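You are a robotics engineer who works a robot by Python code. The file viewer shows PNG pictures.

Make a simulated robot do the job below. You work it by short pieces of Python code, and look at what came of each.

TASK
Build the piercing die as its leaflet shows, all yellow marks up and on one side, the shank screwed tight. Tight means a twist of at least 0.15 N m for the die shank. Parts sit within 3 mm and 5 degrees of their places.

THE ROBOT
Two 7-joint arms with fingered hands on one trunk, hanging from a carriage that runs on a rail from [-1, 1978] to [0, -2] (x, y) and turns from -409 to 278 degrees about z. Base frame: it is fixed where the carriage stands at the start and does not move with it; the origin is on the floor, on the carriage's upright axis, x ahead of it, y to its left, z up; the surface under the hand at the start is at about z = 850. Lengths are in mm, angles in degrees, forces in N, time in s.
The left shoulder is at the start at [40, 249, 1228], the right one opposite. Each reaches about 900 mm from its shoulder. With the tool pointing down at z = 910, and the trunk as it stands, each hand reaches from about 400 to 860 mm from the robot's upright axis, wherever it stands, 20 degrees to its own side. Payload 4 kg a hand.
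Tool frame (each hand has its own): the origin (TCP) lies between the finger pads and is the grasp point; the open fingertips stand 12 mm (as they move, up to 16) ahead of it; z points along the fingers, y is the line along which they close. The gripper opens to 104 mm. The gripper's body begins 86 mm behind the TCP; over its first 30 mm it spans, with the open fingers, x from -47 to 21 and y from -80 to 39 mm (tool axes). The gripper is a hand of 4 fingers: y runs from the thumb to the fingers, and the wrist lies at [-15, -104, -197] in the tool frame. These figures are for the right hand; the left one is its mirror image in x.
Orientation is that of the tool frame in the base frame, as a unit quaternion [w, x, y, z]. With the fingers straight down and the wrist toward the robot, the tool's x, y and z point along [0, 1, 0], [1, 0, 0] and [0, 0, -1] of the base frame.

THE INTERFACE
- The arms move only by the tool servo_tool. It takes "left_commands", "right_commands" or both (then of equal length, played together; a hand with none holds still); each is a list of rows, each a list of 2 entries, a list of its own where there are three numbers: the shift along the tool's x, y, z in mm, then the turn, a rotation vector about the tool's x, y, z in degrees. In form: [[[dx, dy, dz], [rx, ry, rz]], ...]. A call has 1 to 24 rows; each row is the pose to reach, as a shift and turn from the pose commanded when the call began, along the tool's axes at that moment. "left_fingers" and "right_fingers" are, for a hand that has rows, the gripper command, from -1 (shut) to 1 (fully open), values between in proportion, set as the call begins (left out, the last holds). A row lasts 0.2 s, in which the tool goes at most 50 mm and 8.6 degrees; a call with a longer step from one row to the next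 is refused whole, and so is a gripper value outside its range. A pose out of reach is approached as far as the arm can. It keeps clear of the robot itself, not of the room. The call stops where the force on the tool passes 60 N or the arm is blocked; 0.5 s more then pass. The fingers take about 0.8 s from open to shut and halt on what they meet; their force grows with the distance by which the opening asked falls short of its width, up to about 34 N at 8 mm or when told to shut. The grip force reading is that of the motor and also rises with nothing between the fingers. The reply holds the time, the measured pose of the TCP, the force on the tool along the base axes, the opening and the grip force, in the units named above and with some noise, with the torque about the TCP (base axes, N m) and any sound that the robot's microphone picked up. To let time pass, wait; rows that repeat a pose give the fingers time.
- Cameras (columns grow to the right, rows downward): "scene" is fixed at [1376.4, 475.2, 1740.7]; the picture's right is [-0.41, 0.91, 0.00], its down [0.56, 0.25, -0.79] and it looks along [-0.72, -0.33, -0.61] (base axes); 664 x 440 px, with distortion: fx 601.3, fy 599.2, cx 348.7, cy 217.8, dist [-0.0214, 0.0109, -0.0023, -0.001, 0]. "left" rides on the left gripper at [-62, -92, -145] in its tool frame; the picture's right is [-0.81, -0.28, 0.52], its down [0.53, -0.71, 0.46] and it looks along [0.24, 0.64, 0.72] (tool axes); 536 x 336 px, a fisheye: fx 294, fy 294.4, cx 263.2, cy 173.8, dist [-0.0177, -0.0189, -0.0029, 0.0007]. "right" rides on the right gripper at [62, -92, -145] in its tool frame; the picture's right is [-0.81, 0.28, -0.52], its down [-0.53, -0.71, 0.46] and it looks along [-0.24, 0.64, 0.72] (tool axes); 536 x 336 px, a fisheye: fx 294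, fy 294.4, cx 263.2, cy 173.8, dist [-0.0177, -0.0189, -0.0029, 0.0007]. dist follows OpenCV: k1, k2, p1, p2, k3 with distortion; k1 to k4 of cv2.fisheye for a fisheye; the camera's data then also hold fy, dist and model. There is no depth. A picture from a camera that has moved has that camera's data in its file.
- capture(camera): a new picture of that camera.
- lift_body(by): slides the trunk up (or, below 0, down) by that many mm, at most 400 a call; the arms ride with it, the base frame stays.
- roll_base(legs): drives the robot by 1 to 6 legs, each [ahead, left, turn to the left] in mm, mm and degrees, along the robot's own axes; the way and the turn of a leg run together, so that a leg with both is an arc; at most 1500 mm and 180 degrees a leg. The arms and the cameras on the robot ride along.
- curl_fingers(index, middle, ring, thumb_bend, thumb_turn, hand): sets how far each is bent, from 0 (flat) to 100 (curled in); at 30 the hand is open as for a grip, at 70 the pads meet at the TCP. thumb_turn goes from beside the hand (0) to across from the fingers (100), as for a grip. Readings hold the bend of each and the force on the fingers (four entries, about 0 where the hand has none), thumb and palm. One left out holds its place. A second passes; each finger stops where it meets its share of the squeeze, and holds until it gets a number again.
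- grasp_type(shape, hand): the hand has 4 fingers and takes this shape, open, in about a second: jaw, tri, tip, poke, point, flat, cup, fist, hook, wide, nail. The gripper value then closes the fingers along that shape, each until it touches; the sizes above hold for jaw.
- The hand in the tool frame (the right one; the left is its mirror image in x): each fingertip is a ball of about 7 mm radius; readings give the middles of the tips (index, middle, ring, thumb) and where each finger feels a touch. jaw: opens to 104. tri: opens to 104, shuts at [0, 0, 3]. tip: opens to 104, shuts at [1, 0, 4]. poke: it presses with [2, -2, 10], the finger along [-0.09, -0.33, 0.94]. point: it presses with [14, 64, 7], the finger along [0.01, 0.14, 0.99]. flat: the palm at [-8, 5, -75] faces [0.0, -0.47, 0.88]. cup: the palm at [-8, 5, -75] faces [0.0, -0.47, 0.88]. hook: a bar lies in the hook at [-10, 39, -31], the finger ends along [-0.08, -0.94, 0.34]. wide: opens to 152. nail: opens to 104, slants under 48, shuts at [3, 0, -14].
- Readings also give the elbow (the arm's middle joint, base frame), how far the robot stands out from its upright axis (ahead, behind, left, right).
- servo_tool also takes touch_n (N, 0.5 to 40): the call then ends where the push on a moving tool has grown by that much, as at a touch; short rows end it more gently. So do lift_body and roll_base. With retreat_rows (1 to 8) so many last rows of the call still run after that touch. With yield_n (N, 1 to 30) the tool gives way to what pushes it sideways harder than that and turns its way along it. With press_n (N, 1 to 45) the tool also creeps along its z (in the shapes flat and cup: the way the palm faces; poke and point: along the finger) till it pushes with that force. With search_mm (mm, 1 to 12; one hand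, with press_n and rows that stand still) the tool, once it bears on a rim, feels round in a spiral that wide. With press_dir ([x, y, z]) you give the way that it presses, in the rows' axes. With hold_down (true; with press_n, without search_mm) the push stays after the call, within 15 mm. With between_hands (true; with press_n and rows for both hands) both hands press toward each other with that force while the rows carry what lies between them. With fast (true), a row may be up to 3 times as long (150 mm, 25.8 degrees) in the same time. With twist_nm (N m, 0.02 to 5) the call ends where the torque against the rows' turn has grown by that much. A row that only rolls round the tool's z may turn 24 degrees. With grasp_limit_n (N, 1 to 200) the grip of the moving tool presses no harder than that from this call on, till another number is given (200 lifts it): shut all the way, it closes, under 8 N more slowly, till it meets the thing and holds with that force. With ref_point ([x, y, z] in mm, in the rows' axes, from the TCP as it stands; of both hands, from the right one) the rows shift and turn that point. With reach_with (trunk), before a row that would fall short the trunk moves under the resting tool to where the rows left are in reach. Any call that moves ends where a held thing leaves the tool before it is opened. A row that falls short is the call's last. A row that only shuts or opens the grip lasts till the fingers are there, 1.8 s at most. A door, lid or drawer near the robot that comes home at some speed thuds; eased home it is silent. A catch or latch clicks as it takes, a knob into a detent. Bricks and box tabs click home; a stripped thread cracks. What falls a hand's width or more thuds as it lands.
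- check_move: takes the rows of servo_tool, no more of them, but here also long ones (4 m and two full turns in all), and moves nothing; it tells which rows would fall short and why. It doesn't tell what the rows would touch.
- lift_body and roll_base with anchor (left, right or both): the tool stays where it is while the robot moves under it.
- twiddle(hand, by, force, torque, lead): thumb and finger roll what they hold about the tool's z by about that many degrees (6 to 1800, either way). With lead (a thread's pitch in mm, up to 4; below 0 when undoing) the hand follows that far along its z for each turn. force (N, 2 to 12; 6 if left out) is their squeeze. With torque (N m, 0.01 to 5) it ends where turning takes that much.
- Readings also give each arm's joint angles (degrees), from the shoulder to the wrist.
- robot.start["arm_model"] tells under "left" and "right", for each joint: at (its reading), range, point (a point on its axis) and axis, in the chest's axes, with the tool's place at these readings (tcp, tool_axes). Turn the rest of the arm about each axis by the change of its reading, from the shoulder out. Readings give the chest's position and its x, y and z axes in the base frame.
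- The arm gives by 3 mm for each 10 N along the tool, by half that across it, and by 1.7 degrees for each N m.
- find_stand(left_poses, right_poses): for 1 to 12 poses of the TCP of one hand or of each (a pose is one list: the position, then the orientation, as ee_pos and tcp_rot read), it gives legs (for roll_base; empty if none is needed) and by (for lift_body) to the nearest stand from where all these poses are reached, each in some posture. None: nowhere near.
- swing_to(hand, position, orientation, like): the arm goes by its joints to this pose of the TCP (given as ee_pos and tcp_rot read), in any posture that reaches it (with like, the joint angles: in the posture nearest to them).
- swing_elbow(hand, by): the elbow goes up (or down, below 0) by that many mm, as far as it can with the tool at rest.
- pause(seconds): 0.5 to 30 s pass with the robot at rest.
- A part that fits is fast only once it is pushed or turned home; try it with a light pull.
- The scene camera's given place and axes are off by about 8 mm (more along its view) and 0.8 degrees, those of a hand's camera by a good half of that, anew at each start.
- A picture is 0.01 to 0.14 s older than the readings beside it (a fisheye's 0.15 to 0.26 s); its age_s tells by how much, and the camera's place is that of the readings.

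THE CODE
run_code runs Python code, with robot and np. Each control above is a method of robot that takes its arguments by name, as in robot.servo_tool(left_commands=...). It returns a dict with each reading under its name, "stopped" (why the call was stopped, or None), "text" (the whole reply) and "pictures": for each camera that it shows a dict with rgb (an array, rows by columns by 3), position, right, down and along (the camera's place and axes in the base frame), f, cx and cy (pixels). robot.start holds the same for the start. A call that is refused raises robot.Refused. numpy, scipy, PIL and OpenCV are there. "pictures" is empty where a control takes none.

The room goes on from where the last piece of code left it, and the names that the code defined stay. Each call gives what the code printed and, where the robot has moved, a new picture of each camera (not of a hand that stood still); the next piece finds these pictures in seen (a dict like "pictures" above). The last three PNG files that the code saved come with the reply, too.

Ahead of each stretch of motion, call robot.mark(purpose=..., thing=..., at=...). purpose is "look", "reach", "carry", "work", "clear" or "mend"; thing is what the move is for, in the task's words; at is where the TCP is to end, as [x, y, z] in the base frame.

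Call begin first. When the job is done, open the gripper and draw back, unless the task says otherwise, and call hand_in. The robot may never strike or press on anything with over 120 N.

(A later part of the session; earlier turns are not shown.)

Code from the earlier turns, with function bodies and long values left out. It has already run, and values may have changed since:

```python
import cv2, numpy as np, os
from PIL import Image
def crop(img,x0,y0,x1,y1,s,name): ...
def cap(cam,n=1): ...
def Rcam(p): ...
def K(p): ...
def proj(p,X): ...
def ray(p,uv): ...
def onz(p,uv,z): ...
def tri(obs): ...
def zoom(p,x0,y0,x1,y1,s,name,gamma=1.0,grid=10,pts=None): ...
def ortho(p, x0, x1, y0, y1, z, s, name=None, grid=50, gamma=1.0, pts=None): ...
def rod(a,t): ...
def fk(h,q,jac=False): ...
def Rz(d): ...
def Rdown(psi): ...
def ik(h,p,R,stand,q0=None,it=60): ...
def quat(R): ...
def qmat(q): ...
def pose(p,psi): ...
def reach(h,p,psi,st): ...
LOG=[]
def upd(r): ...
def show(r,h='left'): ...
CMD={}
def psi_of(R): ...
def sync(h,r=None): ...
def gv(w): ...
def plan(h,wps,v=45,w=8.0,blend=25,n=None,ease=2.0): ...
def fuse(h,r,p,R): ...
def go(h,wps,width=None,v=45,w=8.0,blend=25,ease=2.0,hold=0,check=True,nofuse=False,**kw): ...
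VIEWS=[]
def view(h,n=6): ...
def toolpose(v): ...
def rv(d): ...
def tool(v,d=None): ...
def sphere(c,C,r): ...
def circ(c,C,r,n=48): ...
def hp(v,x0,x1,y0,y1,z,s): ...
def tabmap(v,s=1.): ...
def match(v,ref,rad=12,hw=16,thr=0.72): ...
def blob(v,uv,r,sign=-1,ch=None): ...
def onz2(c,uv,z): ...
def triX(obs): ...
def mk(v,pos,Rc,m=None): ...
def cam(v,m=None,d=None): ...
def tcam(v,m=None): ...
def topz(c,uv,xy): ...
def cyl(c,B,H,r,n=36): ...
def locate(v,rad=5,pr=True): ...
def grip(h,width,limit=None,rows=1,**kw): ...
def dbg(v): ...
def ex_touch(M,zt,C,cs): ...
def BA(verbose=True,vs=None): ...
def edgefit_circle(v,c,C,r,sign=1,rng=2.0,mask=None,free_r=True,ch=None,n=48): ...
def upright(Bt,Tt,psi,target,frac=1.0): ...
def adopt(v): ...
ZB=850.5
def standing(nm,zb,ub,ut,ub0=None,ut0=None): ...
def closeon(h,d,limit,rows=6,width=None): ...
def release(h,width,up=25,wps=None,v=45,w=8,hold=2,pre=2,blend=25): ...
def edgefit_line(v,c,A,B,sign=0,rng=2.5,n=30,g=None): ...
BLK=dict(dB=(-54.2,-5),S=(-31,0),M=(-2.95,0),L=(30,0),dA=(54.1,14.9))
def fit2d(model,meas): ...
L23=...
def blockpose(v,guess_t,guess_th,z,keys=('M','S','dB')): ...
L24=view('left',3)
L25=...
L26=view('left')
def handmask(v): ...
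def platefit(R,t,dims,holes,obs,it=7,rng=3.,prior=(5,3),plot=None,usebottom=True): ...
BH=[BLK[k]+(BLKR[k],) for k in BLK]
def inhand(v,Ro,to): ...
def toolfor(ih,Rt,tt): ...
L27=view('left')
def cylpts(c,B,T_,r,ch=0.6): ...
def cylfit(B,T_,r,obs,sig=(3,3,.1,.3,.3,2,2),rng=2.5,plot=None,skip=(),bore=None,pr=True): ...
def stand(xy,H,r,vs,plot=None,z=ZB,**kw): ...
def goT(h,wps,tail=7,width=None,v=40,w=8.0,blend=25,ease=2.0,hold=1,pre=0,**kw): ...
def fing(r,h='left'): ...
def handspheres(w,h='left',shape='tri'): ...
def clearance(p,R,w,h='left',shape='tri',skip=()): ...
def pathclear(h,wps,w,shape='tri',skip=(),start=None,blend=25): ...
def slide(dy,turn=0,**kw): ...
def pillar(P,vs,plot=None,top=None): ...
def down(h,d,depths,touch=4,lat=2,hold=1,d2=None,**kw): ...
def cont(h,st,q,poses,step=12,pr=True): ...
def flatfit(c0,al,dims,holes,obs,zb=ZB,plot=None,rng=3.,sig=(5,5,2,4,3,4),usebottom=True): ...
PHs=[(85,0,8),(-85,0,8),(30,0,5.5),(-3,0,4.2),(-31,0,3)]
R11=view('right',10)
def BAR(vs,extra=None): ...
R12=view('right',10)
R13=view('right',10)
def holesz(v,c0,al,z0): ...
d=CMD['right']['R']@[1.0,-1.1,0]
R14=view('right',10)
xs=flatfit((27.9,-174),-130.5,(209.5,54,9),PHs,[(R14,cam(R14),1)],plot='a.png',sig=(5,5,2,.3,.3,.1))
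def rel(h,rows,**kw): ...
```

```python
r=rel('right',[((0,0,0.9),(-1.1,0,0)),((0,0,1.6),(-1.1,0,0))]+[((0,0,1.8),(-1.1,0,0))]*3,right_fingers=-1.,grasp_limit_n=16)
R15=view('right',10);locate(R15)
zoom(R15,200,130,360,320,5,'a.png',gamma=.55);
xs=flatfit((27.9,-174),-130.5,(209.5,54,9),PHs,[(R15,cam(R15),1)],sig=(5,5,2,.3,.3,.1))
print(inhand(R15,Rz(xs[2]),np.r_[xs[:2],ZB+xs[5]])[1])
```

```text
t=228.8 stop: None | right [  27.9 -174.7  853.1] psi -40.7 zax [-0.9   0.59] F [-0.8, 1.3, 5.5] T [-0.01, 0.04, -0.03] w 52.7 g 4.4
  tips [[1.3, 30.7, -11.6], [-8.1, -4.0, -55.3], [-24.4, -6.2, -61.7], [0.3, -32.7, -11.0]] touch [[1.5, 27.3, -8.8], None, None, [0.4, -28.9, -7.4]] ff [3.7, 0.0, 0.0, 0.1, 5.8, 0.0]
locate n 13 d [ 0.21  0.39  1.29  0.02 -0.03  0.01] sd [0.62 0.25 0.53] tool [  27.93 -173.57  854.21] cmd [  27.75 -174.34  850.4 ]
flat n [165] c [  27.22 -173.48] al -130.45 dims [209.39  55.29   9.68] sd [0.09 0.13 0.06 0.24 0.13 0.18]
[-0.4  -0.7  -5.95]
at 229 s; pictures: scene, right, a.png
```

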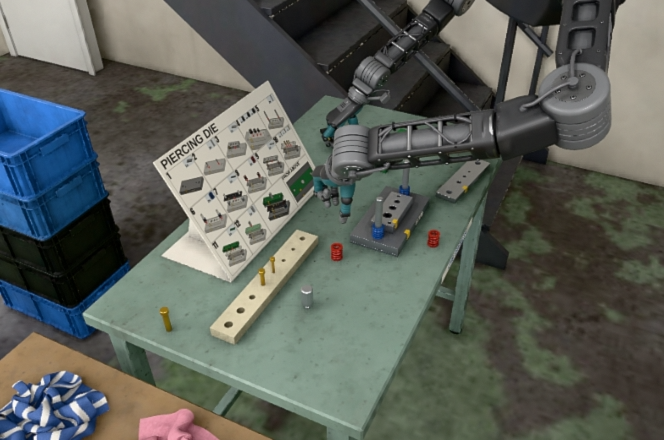

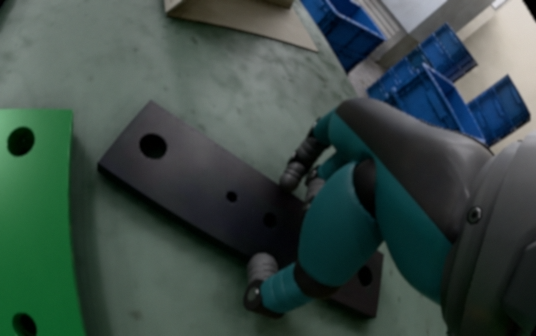

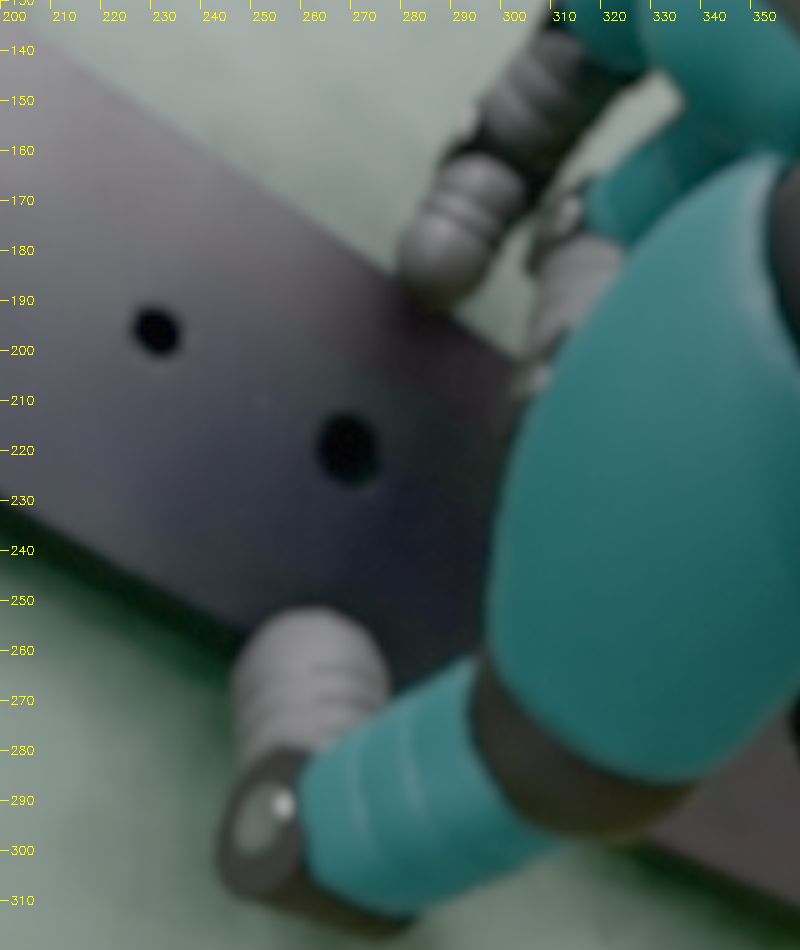

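```python
r=rel('right',[((0,0,z),(0,0,0)) for z in (1.5,3,4.2,5.2,6,6,6)],touch_n=18)
print(r['right_bend'])
R16=view('right',10);locate(R16)
zoom(R16,200,130,360,320,5,'a.png',gamma=.55);
xs=flatfit((27.9,-174),-130.5,(209.5,54,9),PHs,[(R16,cam(R16),1)],sig=(5,5,2,.3,.3,.1))
print(inhand(R16,Rz(xs[2]),np.r_[xs[:2],ZB+xs[5]])[1])
```

```text
t=230.7 stop: None | right [  27.4 -175.1  846. ] psi -40.6 zax [-0.45  0.42] F [-3.3, 2.7, 10.0] T [0.06, 0.03, -0.02] w 52.5 g 15.5
  tips [[0.1, 31.3, -10.7], [-8.6, -3.1, -56.5], [-24.9, -5.3, -63.1], [0.4, -35.3, -10.7]] touch [[0.7, 26.9, -10.0], None, None, [-1.1, -29.2, -8.7]] ff [10.7, 0.0, 0.0, 0.0, 15.5, 0.0]
[59.0, 99.0, 100.0, 38.0, 100.0]
locate n 11 d [ 1.35  1.06  1.14  0.01 -0.    0.02] sd [0.43 0.26 0.3 ] tool [  29.39 -173.94  847.88] cmd [  27.66 -174.26  844.4 ]
flat n [168] c [  28.08 -173.61] al -130.52 dims [209.42  55.31   8.99] sd [0.07 0.09 0.06 0.17 0.1  0.09]
[ -0.6   -1.34 -11.59]
at 231 s; pictures: scene, right, a.png
```

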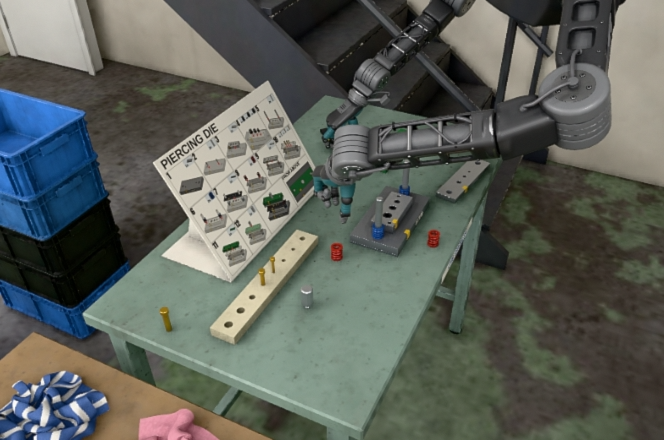

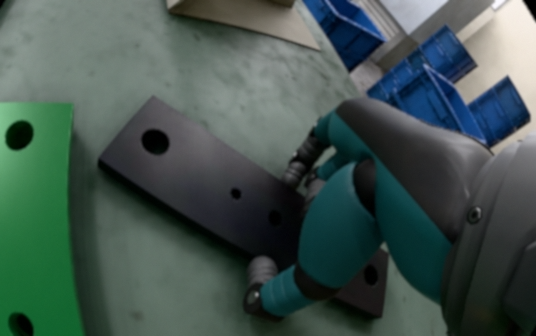

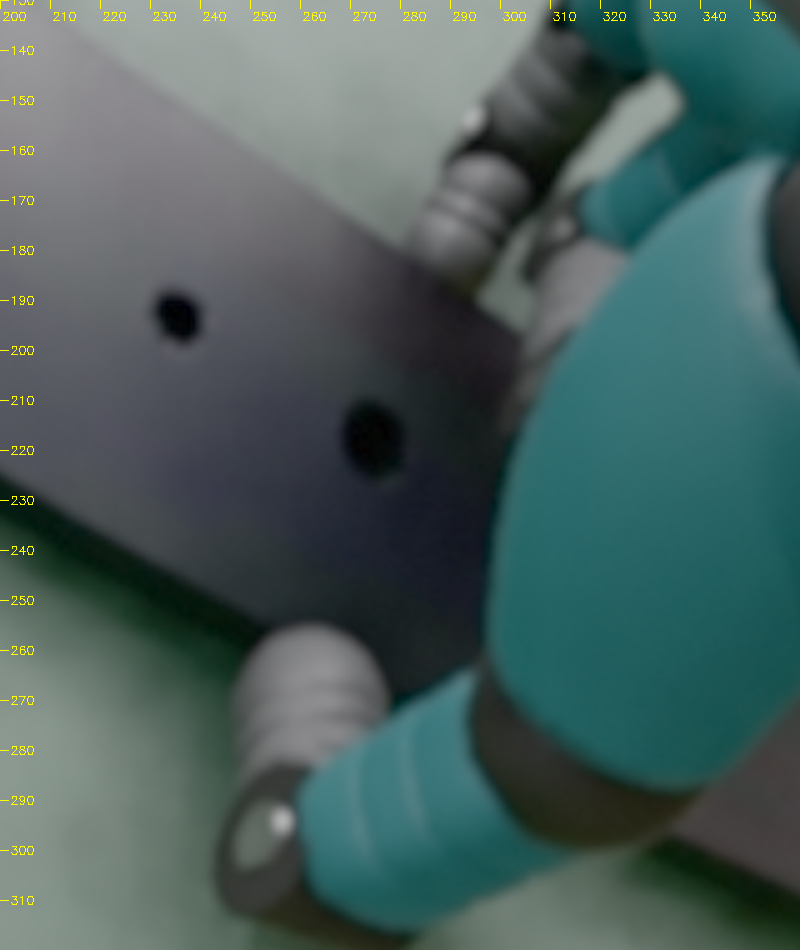

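```python
robot.mark(purpose='carry',thing='stripper plate',at=[301,88,895])
r=rel('right',[((0,0,-z),(0,0,0)) for z in (1.5,3,4.5,6,8,10.5,13,15,16,16,16,16)])
R17=view('right',10);locate(R17)
p,R=tool(R17)
Rs,ts=platefit(Rz(-130.5),np.array([28,-173.6,p[2]+11]),(209.5,55,9),PHs,[(R17,cam(R17),1)],prior=(3,3),plot='a.png')
print(inhand(R17,Rs,ts))
```

```text
t=233.5 stop: stopped in row 12 (right hand): the held thing left the tool; the commanded pose is now the measured one | right [  28.4 -175.   860.5] psi -40.6 zax [-0.5   0.53] F [-0.4, 0.7, -0.3] T [0.06, 0.01, -0.01] w 18.4 g 0.2
  tips [[3.4, 13.7, -14.1], [-7.5, -4.5, -48.5], [-25.4, -6.9, -54.9], [2.7, -20.0, -16.0]] touch None ff [0.1, 0.1, 0.0, 0.0, 0.0, 0.0]
locate n 21 d [ 1.27 -0.38  1.59 -0.03  0.01  0.03] sd [0.34 0.21 0.22] tool [  28.92 -174.63  862.24] cmd [  28.4 -175.   860.5]
fit n [75] medres 0.20 t [  25.58 -174.2   871.84] rot [  15.76  -27.26 -126.91] sd [0.47 0.2  0.67 0.87 0.99 0.2 ]
(array([[-1.  ,  0.01, -0.04],
       [ 0.03,  0.9 , -0.44],
       [ 0.04, -0.44, -0.9 ]]), array([-1.84, -2.94, -9.57]))
at 234 s; pictures: scene, right, a.png
```

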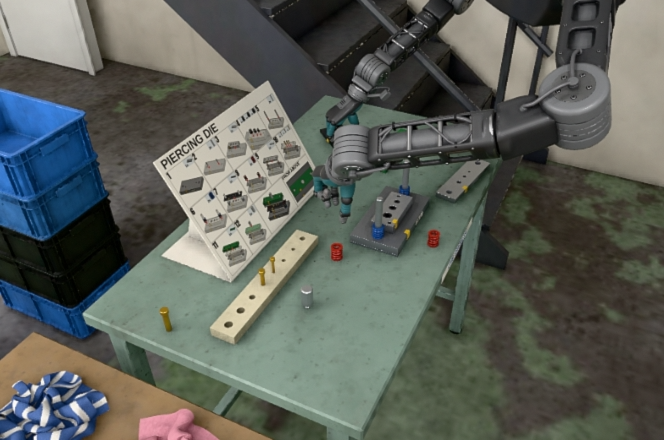

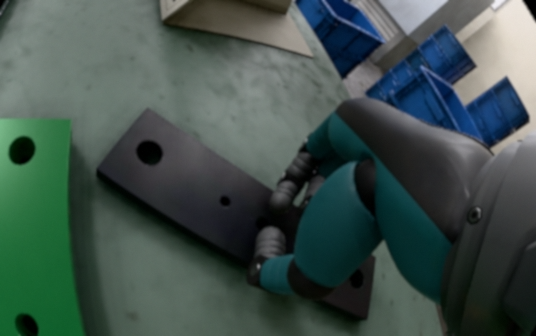

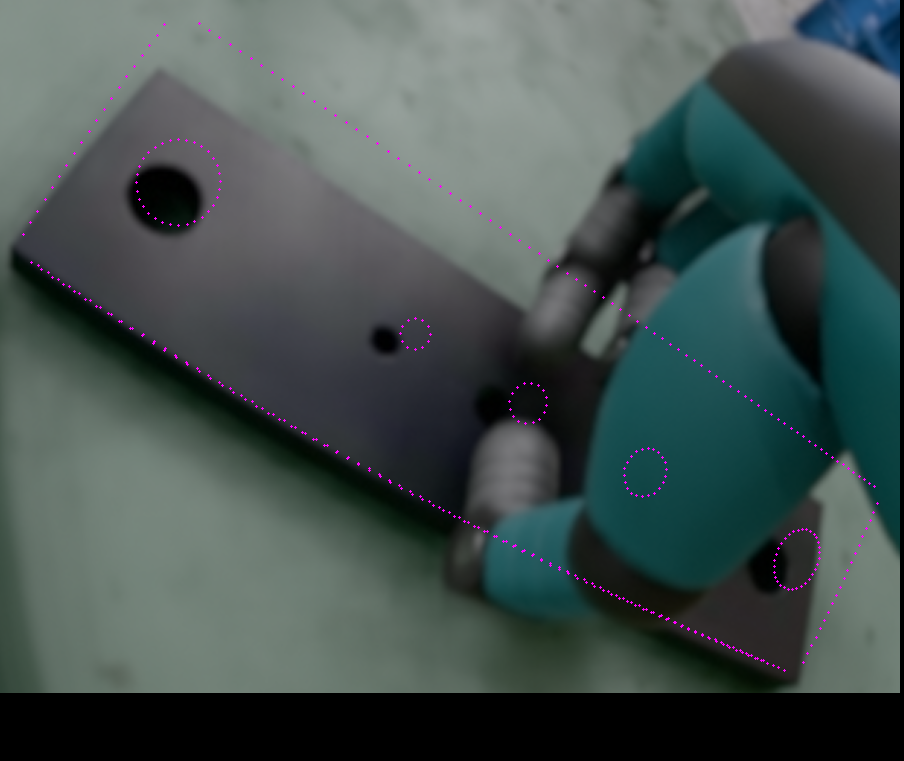

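```python
names={id(v):k for k,v in list(globals().items()) if isinstance(v,dict) and 'rgbf' in v and k[0] in 'LRS' and k[1:].isdigit()}
for v in VIEWS:
    t=v['r']['time']
    if 55<t<82: print(names.get(id(v)),t,v['r'][v['h']+'_ee_pos'],v['r'][v['h']+'_gripper_width'],v['r'][v['h']+'_grasp_force'],v['r'][v['h']+'_wrist_force'])
print(BLK,BH)
for e in LOG:
    if 55<e['time']<80: print(e['time'],e['stopped'] and e['stopped'][:60],e['left_ee_pos'],e['left_gripper_width'],e['left_grasp_force'],e['left_wrist_force'],e['left_torque'],e['left_finger forces'])
print(LOG[-1]['text'][-400:])
```

```text
L21 56.0 [-18.3, 100.0, 903.3] 94.6 0.0 [0.0, 1.0, 0.2]
L22 63.4 [-21.2, 99.3, 864.6] 49.4 0.0 [-0.3, -0.5, -0.7]
L23 65.6 [-86.8, 89.3, 864.2] 75.9 0.1 [-0.4, -0.1, 0.4]
None 67.1 [-86.8, 89.2, 864.2] 51.5 11.7 [0.0, -0.9, -0.2]
L24 67.8 [-86.6, 89.2, 864.1] 47.3 20.1 [1.2, 0.0, -0.8]
L25 69.5 [-86.2, 90.4, 878.1] 45.9 19.8 [0.4, -1.0, -10.8]
L26 73.2 [301.0, 85.6, 915.1] 46.2 20.0 [0.0, 0.1, -9.8]
L27 74.4 [303.0, 86.8, 909.8] 46.2 19.7 [-0.2, 0.1, -10.7]
L28 76.9 [299.8, 87.0, 892.0] 46.2 19.9 [-0.3, 0.5, -8.3]
L29 81.3 [309.6, -11.3, 884.4] 37.0 0.0 [0.4, -0.1, -0.5]
{'dB': (-54.2, -5), 'S': (-31, 0), 'M': (-2.95, 0), 'L': (30, 0), 'dA': (54.1, 14.9)} [(-54.2, -5, 4.45), (-31, 0, 7.45), (-2.95, 0, 9.43), (30, 0, 11.43), (54.1, 14.9, 4.45)]
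55.1 None [-18.3, 100.0, 903.5] 82.0 0.1 [-0.5, 0.0, 1.1] [0.0, 0.0, 0.03] [0.0, 0.1, 0.1, 0.0, 0.1, 0.0]
56.0 None [-18.3, 100.0, 903.3] 94.6 0.0 [0.0, 1.0, 0.2] [-0.01, -0.02, 0.0] [0.0, 0.0, 0.1, 0.0, 0.1, 0.0]
61.9 None [-21.6, 99.7, 864.6] 73.9 0.1 [0.3, -0.2, 0.8] [-0.01, -0.01, 0.01] [0.0, 0.0, 0.0, 0.0, 0.0, 0.0]
63.4 None [-21.2, 99.3, 864.6] 49.4 0.0 [-0.3, -0.5, -0.7] [0.01, -0.01, 0.0] [0.1, 0.1, 0.0, 0.1, 0.0, 0.0]
64.1 None [-21.2, 99.3, 864.6] 75.4 0.0 [0.6, -0.2, 0.0] [0.02, -0.01, -0.01] [0.0, 0.0, 0.0, 0.1, 0.1, 0.1]
65.6 None [-86.8, 89.3, 864.2] 75.9 0.1 [-0.4, -0.1, 0.4] [-0.01, 0.0, -0.02] [0.0, 0.0, 0.0, 0.0, 0.0, 0.0]
67.1 None [-86.8, 89.2, 864.2] 51.5 11.7 [0.0, -0.9, -0.2] [-0.01, 0.0, -0.02] [3.9, 4.5, 0.1, 0.1, 7.9, 0.0]
67.8 None [-86.6, 89.2, 864.1] 47.3 20.1 [1.2, 0.0, -0.8] [0.02, 0.01, 0.03] [9.9, 10.0, 0.1, 0.0, 19.7, 0.1]
69.5 None [-86.2, 90.4, 878.1] 45.9 19.8 [0.4, -1.0, -10.8] [-0.01, 0.01, 0.0] [9.5, 9.7, 0.0, 0.1, 19.1, 0.0]
73.2 None [301.0, 85.6, 915.1] 46.2 20.0 [0.0, 0.1, -9.8] [0.0, 0.0, 0.01] [9.6, 10.0, 0.1, 0.0, 19.3, 0.0]
74.4 None [303.0, 86.8, 909.8] 46.2 19.7 [-0.2, 0.1, -10.7] [-0.03, -0.01, 0.01] [9.6, 9.9, 0.0, 0.1, 19.5, 0.0]
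76.9 stopped in row 10 (left hand): the force on the tool changed [299.8, 87.0, 892.0] 46.2 19.9 [-0.3, 0.5, -8.3] [0.0, 0.01, 0.01] [9.7, 9.6, 0.0, 0.1, 20.0, 0.1]
79.3 None [302.1, 87.8, 919.1] 72.6 0.0 [-0.2, -0.7, -0.4] [0.02, -0.02, -0.02] [0.0, 0.1, 0.0, 0.0, 0.1, 0.0]
ts allow a turn about the tool's z of: [70.0, -40.0]
trunk travel left (down, up): [-596.0, 167.0]
robot x, y, heading: [-1.1, 262.0, -51.0]
stands out: [543.0, 97.0, 583.0, 512.0]
chest position: [-0.5, 263.5, 1475.7]
chest axes: [[0.6351, -0.7724, 0.0], [0.7724, 0.6351, 0.0], [0.0, 0.0, 1.0]]
stopped in row 12 (right hand): the held thing left the tool; the commanded pose is now the measured one
at 234 s; pictures: none, as the robot has not moved
```

```python
ims=[zoom(v,230,150,470,330,3,None,gamma=.7,grid=20) for v in (L23,L24,L25,L26)]
Image.fromarray(np.vstack([np.hstack(ims[:2]),np.hstack(ims[2:])])).save('a.png')
ims=[zoom(v,20,80,400,330,2.2,None,gamma=.7,grid=20) for v in (R14,R15,R16,R17)]
Image.fromarray(np.vstack([np.hstack(ims[:2]),np.hstack(ims[2:])])).save('b.png')
```

```text
at 234 s; pictures: a.png, b.png
```

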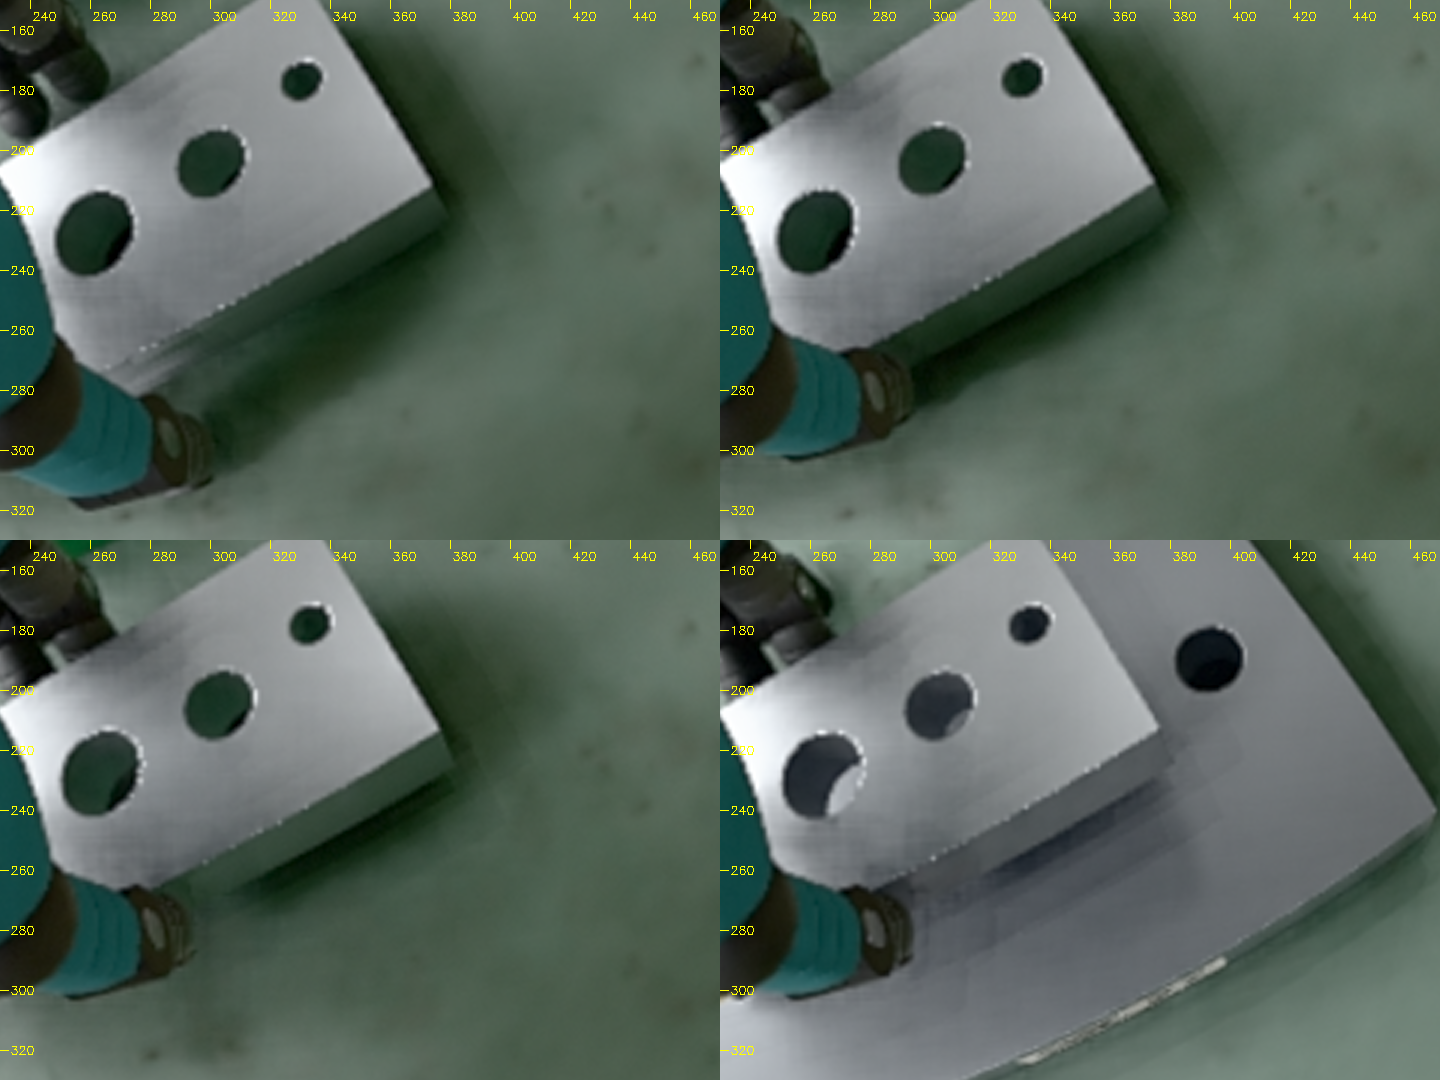

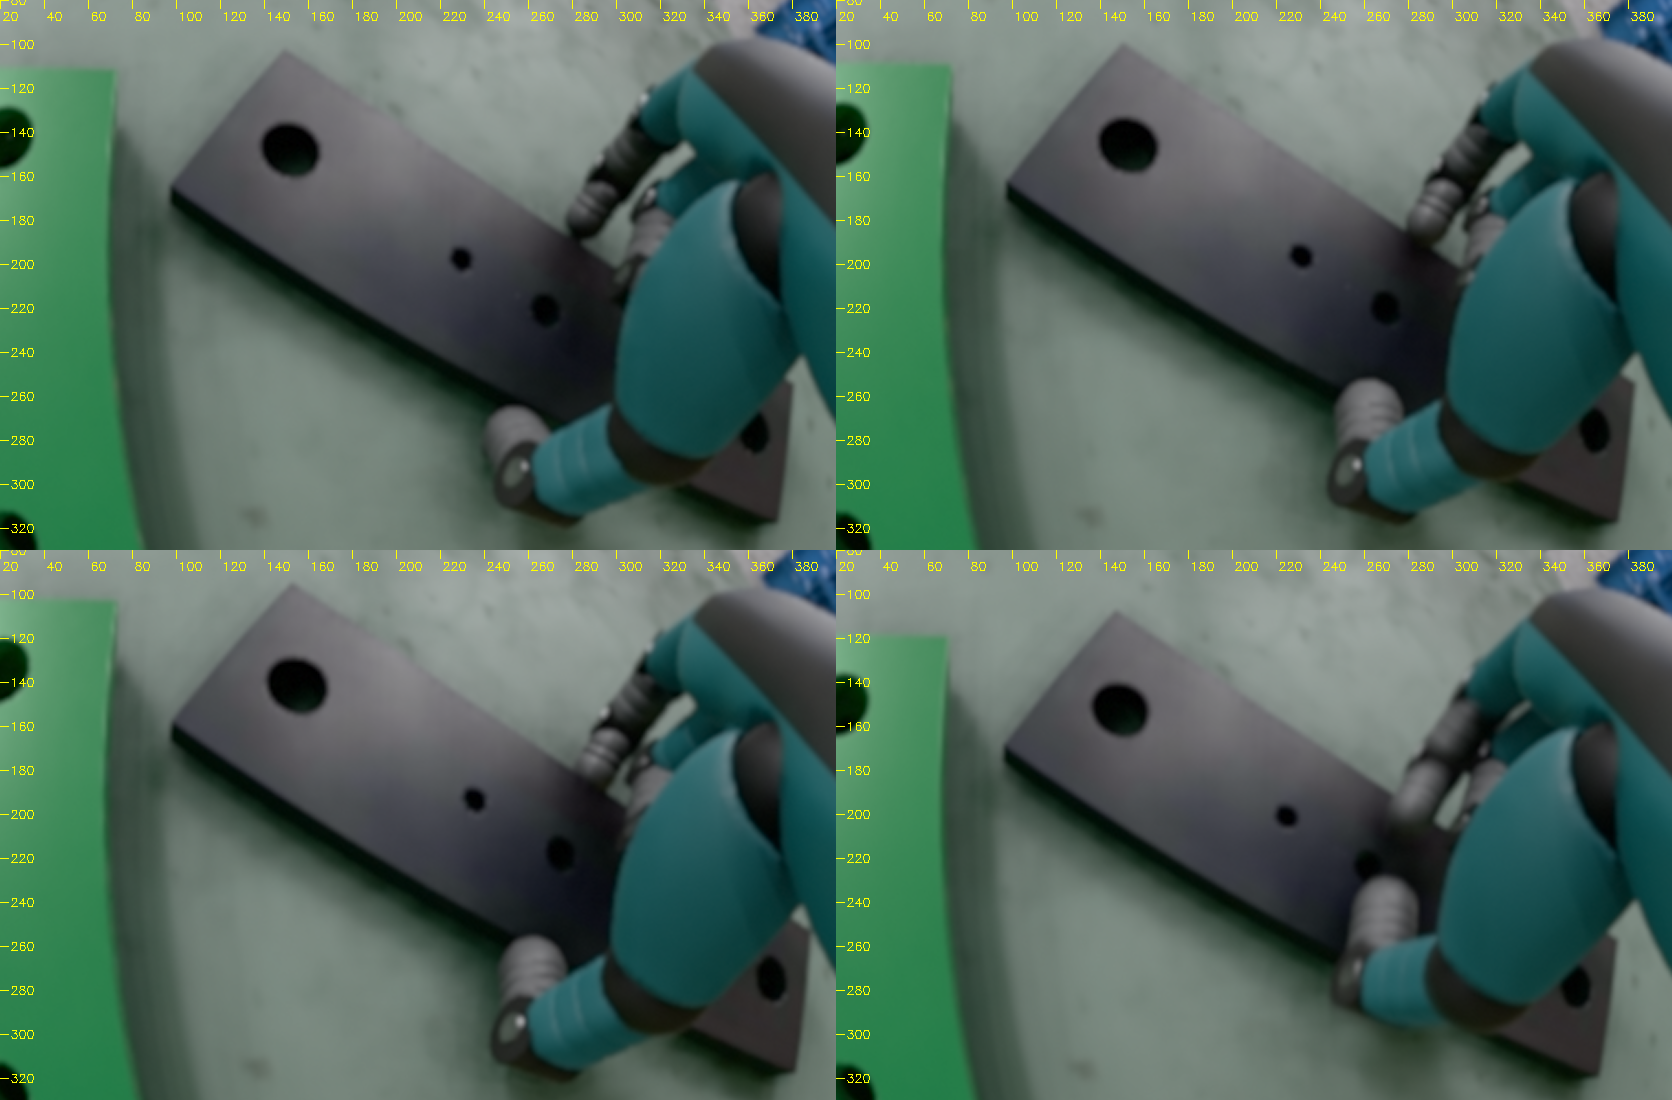

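```python
for v in (L23,L24,L25,L26,L27):
    c=tcam(v);R0=np.diag([1.,-1,-1]);
    # work in a frame with z up: tool frame flipped
    best=None
    Rb,tb=platefit(np.diag([1.,-1,-1]),np.array([0,0,-5.5]),(138,54,20),BH,[(v,c,1)],prior=(5,3),plot='a.png' if v is L25 else None,usebottom=False,rng=4)
    print('   tilt',np.degrees(Rb[:2,2]),'yaw',np.degrees(Rb[1,0]))
```

```text
fit n [156] medres 0.27 t [ 0.8  -0.13 -4.56] rot [177.16   0.97   1.51] sd [0.1  0.19 0.32 0.32 0.38 0.18]
   tilt [ 0.99 -2.82] yaw 0.6486754041608439
fit n [151] medres 0.26 t [ 0.2  -0.25 -5.45] rot [177.37   0.3    0.18] sd [0.11 0.19 0.31 0.32 0.31 0.18]
   tilt [ 0.12 -2.62] yaw 0.19745716105800656
fit n [153] medres 0.25 t [-0.14 -0.25 -3.92] rot [177.13   1.02  -1.69] sd [0.08 0.18 0.32 0.32 0.33 0.16]
   tilt [-1.07 -2.86] yaw 0.6304455926444237
fit n [158] medres 0.25 t [-0.19 -0.6  -3.72] rot [176.69  -0.32  -2.58] sd [0.08 0.16 0.25 0.31 0.24 0.13]
   tilt [-1.68 -3.29] yaw -0.25675416889173214
fit n [159] medres 0.27 t [-0.17 -0.63 -3.64] rot [176.85  -0.1   -2.17] sd [0.09 0.16 0.26 0.3  0.31 0.16]
   tilt [-1.41 -3.13] yaw -0.10526560295117464
at 234 s; pictures: a.png
```

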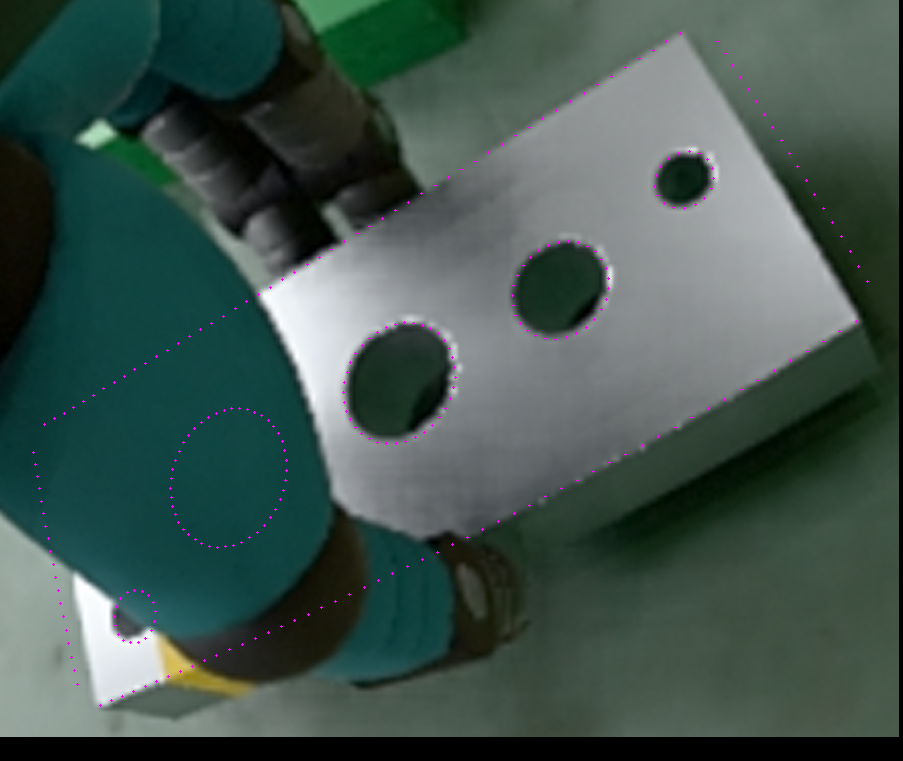

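```python
xs=flatfit((27.9,-174),-130.5,(209.5,54,9),PHs,[(R17,cam(R17),1)],sig=(5,5,2,.3,.3,.1))
adopt(R17)
robot.mark(purpose='mend',thing='stripper plate',at=[28,-174,861])
Rg=Rdown(xs[2]+90)@rv(np.array([-1.0,0,0]))
pc=np.array([xs[0],xs[1],0])+Rg@[0,0.6,0];print(pc)
r=go('right',[((pc[0],pc[1],877),Rg)],width=62,v=12,hold=0,nofuse=True,grasp_limit_n=200)
r=upd(robot.grasp_type(shape='tri',hand='right'))
r=go('right',[((pc[0],pc[1],867),Rg)],width=63,v=4,hold=2,nofuse=True);fing(r,'right')
R18=view('right',10);locate(R18)
xs=flatfit(xs[:2],xs[2],(209.5,54,9),PHs,[(R18,cam(R18),1)],sig=(5,5,2,.3,.3,.1))
print(inhand(R18,Rz(xs[2]),np.r_[xs[:2],ZB+xs[5]])[1])
```

```text
flat n [171] c [  28.47 -173.98] al -130.58 dims [209.53  55.14   9.44] sd [0.08 0.12 0.06 0.22 0.13 0.18]
[  28.93 -174.37    0.01]
t=235.1 stop: None | right [  27.4 -174.6  875.1] psi -40.6 zax [ 0.85 -0.75] F [-0.3, 0.1, 0.2] T [0.02, 0.02, 0.0] w 61.7 g 0.1
t=238.6 stop: None | right [  28.3 -174.5  867. ] psi -40.6 zax [ 0.85 -0.75] F [-0.5, 0.2, 0.2] T [-0.04, 0.01, 0.0] w 64.2 g 0.0
  tips [[9.3, 37.6, 3.9], [-9.0, 38.3, 3.8], [-25.4, -6.9, -54.9], [0.0, -39.8, 2.6]] touch None ff [0.1, 0.1, 0.0, 0.0, 0.0, 0.1]
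locate n 18 d [ 1.09  0.58  0.39 -0.04  0.04  0.04] sd [0.26 0.19 0.15] tool [  29.76 -174.03  867.4 ] cmd [  28.93 -174.37  867.  ]
flat n [179] c [  28.97 -174.21] al -130.56 dims [209.55  55.06   9.07] sd [0.07 0.11 0.05 0.2  0.11 0.13]
[-0.63 -0.64  7.83]
at 239 s; pictures: scene, right
```

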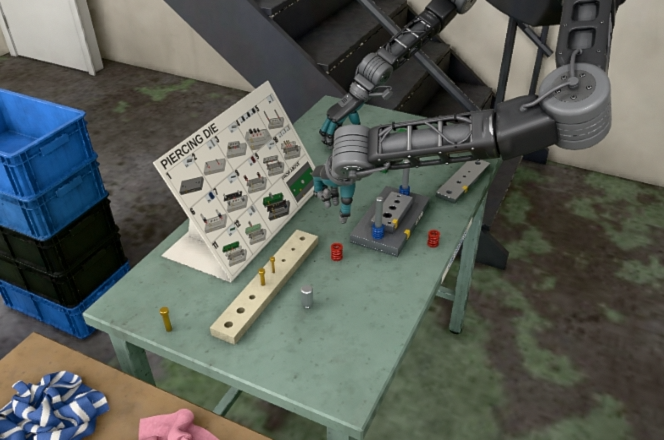

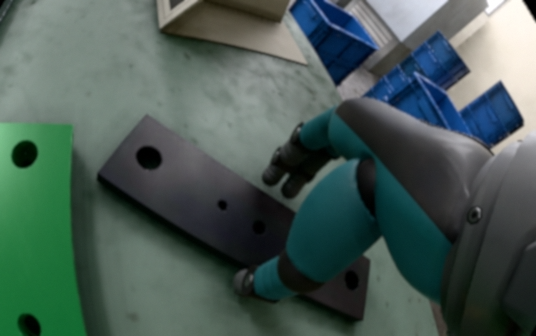

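```python
adopt(R18)
d=CMD['right']['R']@[-0.5,0,0]
r=down('right',d[:2],[2.5,4.5,6,7,8,9,10,11],touch=10,lat=0,hold=1)
```

```text
t=240.5 stop: stopped in row 7 (right hand): the force on the tool changed by as much as was asked; the commanded pose now lies on the row's line, as far along as the tool got | right [  28.1 -175.1  861.8] psi -40.5 zax [ 0.54 -0.63] F [-0.4, 0.3, 3.5] T [0.13, 0.11, 0.01] w 62.4 g 0.0
  tips [[9.3, 37.6, 3.9], [-9.3, 39.1, 3.9], [-25.4, -6.9, -54.9], [0.4, -39.3, 3.2]] touch [None, None, None, [4.0, -42.4, 12.0]] ff [0.0, 0.1, 0.0, 0.1, 3.2, 0.0]
at 241 s; pictures: scene, right
```

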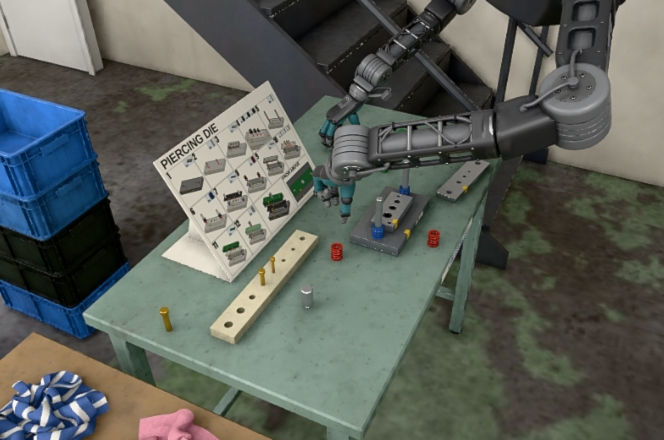

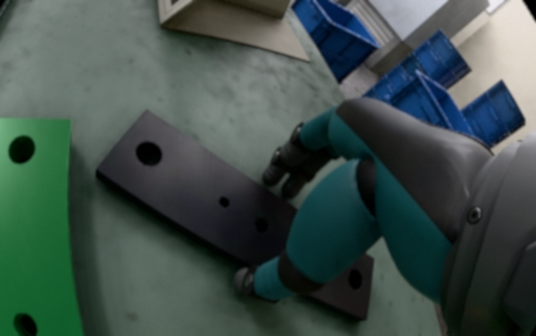

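```python
r=rel('right',[((0,0,z),(0.2,0,0)) for z in (1.2,2.4,3.4,4.2,4.5,4.5)],right_fingers=-1.,grasp_limit_n=12)
R19=view('right',10);locate(R19)
xs=flatfit(xs[:2],xs[2],(209.5,54,9),PHs,[(R19,cam(R19),1)],sig=(5,5,2,.3,.3,.1))
print(inhand(R19,Rz(xs[2]),np.r_[xs[:2],ZB+xs[5]])[1])
```

```text
t=242.2 stop: None | right [  28.5 -175.3  861.4] psi -40.6 zax [ 0.4  -0.32] F [-1.6, 1.2, 12.9] T [0.37, 0.35, -0.02] w 49.5 g 12.1
  tips [[8.2, 30.1, 3.7], [-9.4, 29.9, 4.3], [-24.9, -7.5, -63.6], [-0.2, -36.6, 2.8]] touch [[7.9, 25.0, 3.6], [-9.1, 24.9, 3.6], None, [1.6, -37.3, 8.1]] ff [5.0, 5.1, 0.0, 0.0, 20.0, 0.1]
locate n 16 d [ 1.27  0.11  0.92 -0.01  0.01  0.  ] sd [0.32 0.21 0.2 ] tool [  29.62 -175.3   862.58] cmd [  28.14 -175.15  857.3 ]
flat n [171] c [  27.51 -173.23] al -130.74 dims [209.51  55.19   9.25] sd [0.07 0.12 0.05 0.23 0.12 0.18]
[ 0.2  -2.98  2.81]
at 242 s; pictures: scene, right
```

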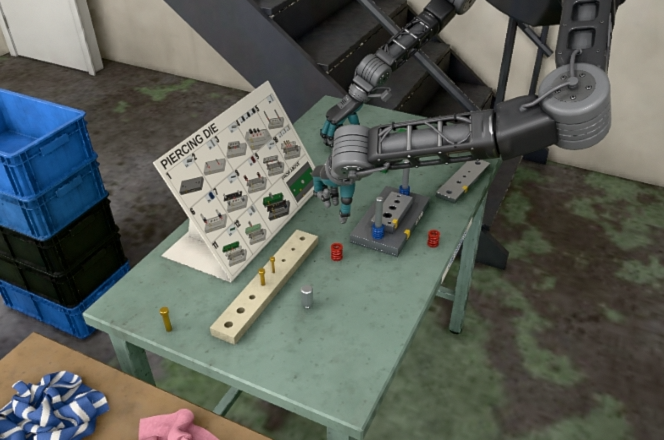

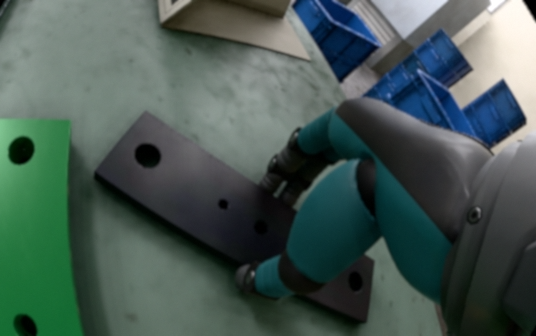

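```python
r=rel('right',[((0,0,0.7),(0.6,0,0)),((0,0,1.4),(1.1,0,0)),((0,0,1.4),(1.1,0,0)),((0,0,1.4),(1.1,0,0))],right_fingers=-1.,grasp_limit_n=20)
R20=view('right',10);locate(R20)
xs=flatfit(xs[:2],xs[2],(209.5,54,9),PHs,[(R20,cam(R20),1)],sig=(5,5,2,.3,.3,.1))
print(inhand(R20,Rz(xs[2]),np.r_[xs[:2],ZB+xs[5]]))
```

```text
t=243.3 stop: None | right [  28.2 -177.5  861.2] psi -40.6 zax [0.1  0.05] F [-0.8, 1.7, 14.1] T [0.09, -0.06, -0.05] w 46.7 g 20.1
  tips [[8.6, 28.8, 4.1], [-9.2, 29.4, 3.3], [-24.6, -4.1, -66.3], [-0.4, -35.9, 2.8]] touch [[9.9, 27.8, 7.5], [-8.1, 23.5, 4.4], None, [1.5, -34.4, 5.0]] ff [15.2, 9.3, 0.0, 0.0, 26.1, 0.0]
locate n 15 d [ 1.48  1.58  1.11  0.04 -0.04 -0.02] sd [0.34 0.22 0.21] tool [  30.47 -175.87  862.08] cmd [  28.15 -175.16  855.9 ]
flat n [171] c [  27.89 -173.15] al -130.72 dims [209.47  54.95   9.38] sd [0.07 0.12 0.05 0.22 0.12 0.17]
(array([[-1., -0.,  0.],
       [-0.,  1.,  0.],
       [-0.,  0., -1.]]), array([ 0.38, -3.73,  2.19]))
at 243 s; pictures: scene, right
```

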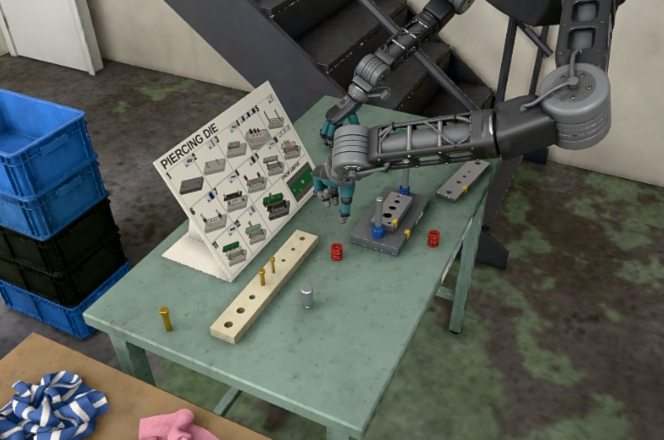

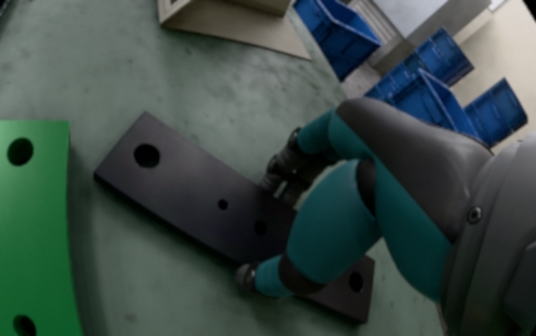

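```python
robot.mark(purpose='carry',thing='stripper plate',at=[301,88,905])
r=rel('right',[((0,0,-z),(0,0,0)) for z in (2,4,5.5,7,8.3,9.6,11,13,14,14,14,14)])
R21=view('right',10);locate(R21)
p,R=tool(R21)
Rs,ts=platefit(Rz(xs[2]),np.array([xs[0],xs[1],p[2]-3.5]),(209.5,55,9),PHs,[(R21,cam(R21),1)],prior=(3,1.5),plot='a.png',usebottom=False)
print(inhand(R21,Rs,ts))
```

```text
t=245.8 stop: None | right [  27.2 -174.   866.1] psi -40.5 zax [0. 0.] F [-0.5, 0.0, -9.1] T [-0.04, -0.04, 0.05] w 45.8 g 20.0
  tips [[8.6, 28.8, 4.1], [-9.9, 29.6, 4.3], [-24.6, -4.1, -66.3], [-0.4, -35.9, 2.8]] touch [[9.4, 25.4, 3.6], [-8.7, 25.4, 3.8], None, [0.1, -30.3, 2.9]] ff [10.0, 9.6, 0.0, 0.0, 19.5, 0.1]
locate n 16 d [ 0.5   0.28  1.51 -0.02  0.02  0.02] sd [0.32 0.21 0.23] tool [  28.3  -173.55  867.77] cmd [  28.26 -175.21  869.9 ]
fit n [134] medres 0.15 t [  26.21 -171.53  864.45] rot [  -0.88   -0.07 -130.44] sd [0.17 0.1  0.22 0.28 0.19 0.14]
(array([[-1.  ,  0.  ,  0.01],
       [ 0.  ,  1.  ,  0.  ],
       [-0.01,  0.  , -1.  ]]), array([ 0.19, -2.91,  3.32]))
at 246 s; pictures: scene, right, a.png
```

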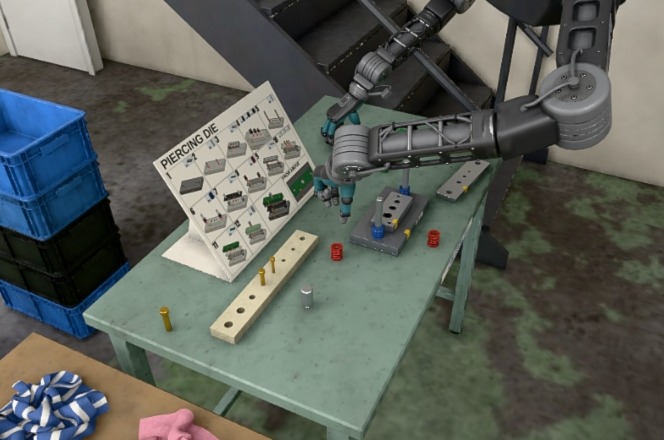

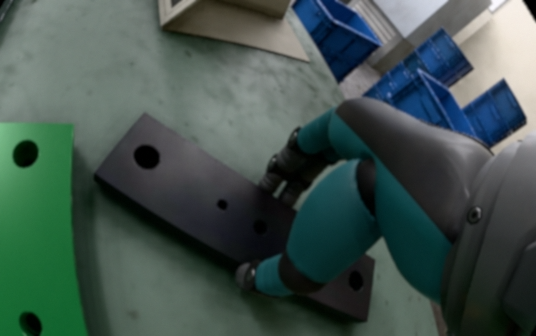

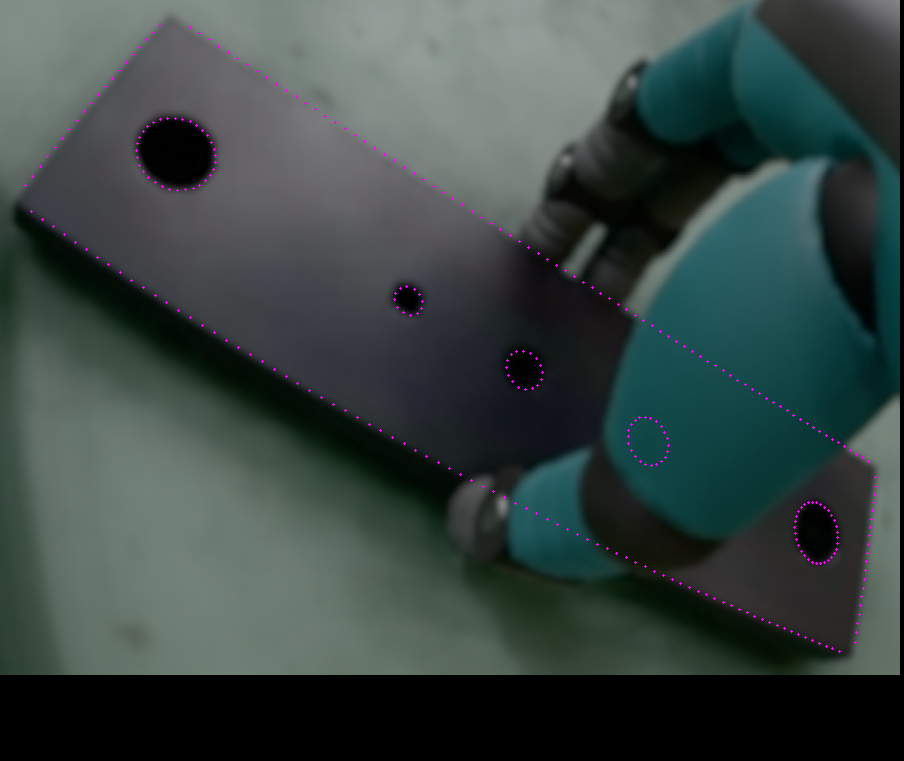

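```python
def ihfit(v,ih,dims=(209.5,55,9),holes=None,plot=None):
    R,t=platefit(ih[0],ih[1].copy(),dims,holes or PHs,[(v,tcam(v),1)],prior=(3,1.5),plot=plot,usebottom=False)
    print('   in hand t',t,'tilt',np.round(np.degrees(R[:2,2]),2),'yaw %.2f'%np.degrees(R[1,0]));return R,t
ih21=ihfit(R21,inhand(R21,Rs,ts))
adopt(R21)
r=go('right',[(CMD['right']['p']+[0,0,32],None)],v=8,ease=2.5,hold=2,nofuse=True);fing(r,'right')
R22=view('right',10);locate(R22)
ih22=ihfit(R22,ih21,plot='a.png')
```

```text
fit n [136] medres 0.15 t [ 0.25 -2.88  3.37] rot [  0.03 179.4    0.26] sd [0.13 0.15 0.22 0.29 0.17 0.13]
   in hand t [ 0.25 -2.88  3.37] tilt [0.6  0.17] yaw 0.02
t=247.7 stop: None | right [  26.5 -173.9  901.5] psi -40.5 zax [-0.1  -0.05] F [-0.3, -0.7, -8.7] T [-0.01, 0.03, -0.01] w 45.8 g 19.9
  tips [[8.6, 28.8, 4.1], [-9.9, 29.6, 4.3], [-24.6, -4.1, -66.3], [-0.4, -35.9, 2.8]] touch [[9.1, 25.0, 4.1], [-9.7, 24.4, 3.6], None, [0.0, -31.4, 2.6]] ff [9.9, 9.6, 0.0, 0.1, 19.7, 0.0]
locate n 26 d [ 1.28  0.18  0.43 -0.01 -0.    0.04] sd [0.28 0.21 0.2 ] tool [  27.49 -173.59  902.16] cmd [  28.3  -173.55  899.77]
fit n [158] medres 0.22 t [ 0.57 -2.54  4.02] rot [ -0.19 179.3   -0.8 ] sd [0.13 0.14 0.19 0.26 0.16 0.11]
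   in hand t [ 0.57 -2.54  4.02] tilt [ 0.69 -0.51] yaw -0.13
at 248 s; pictures: scene, right, a.png
```

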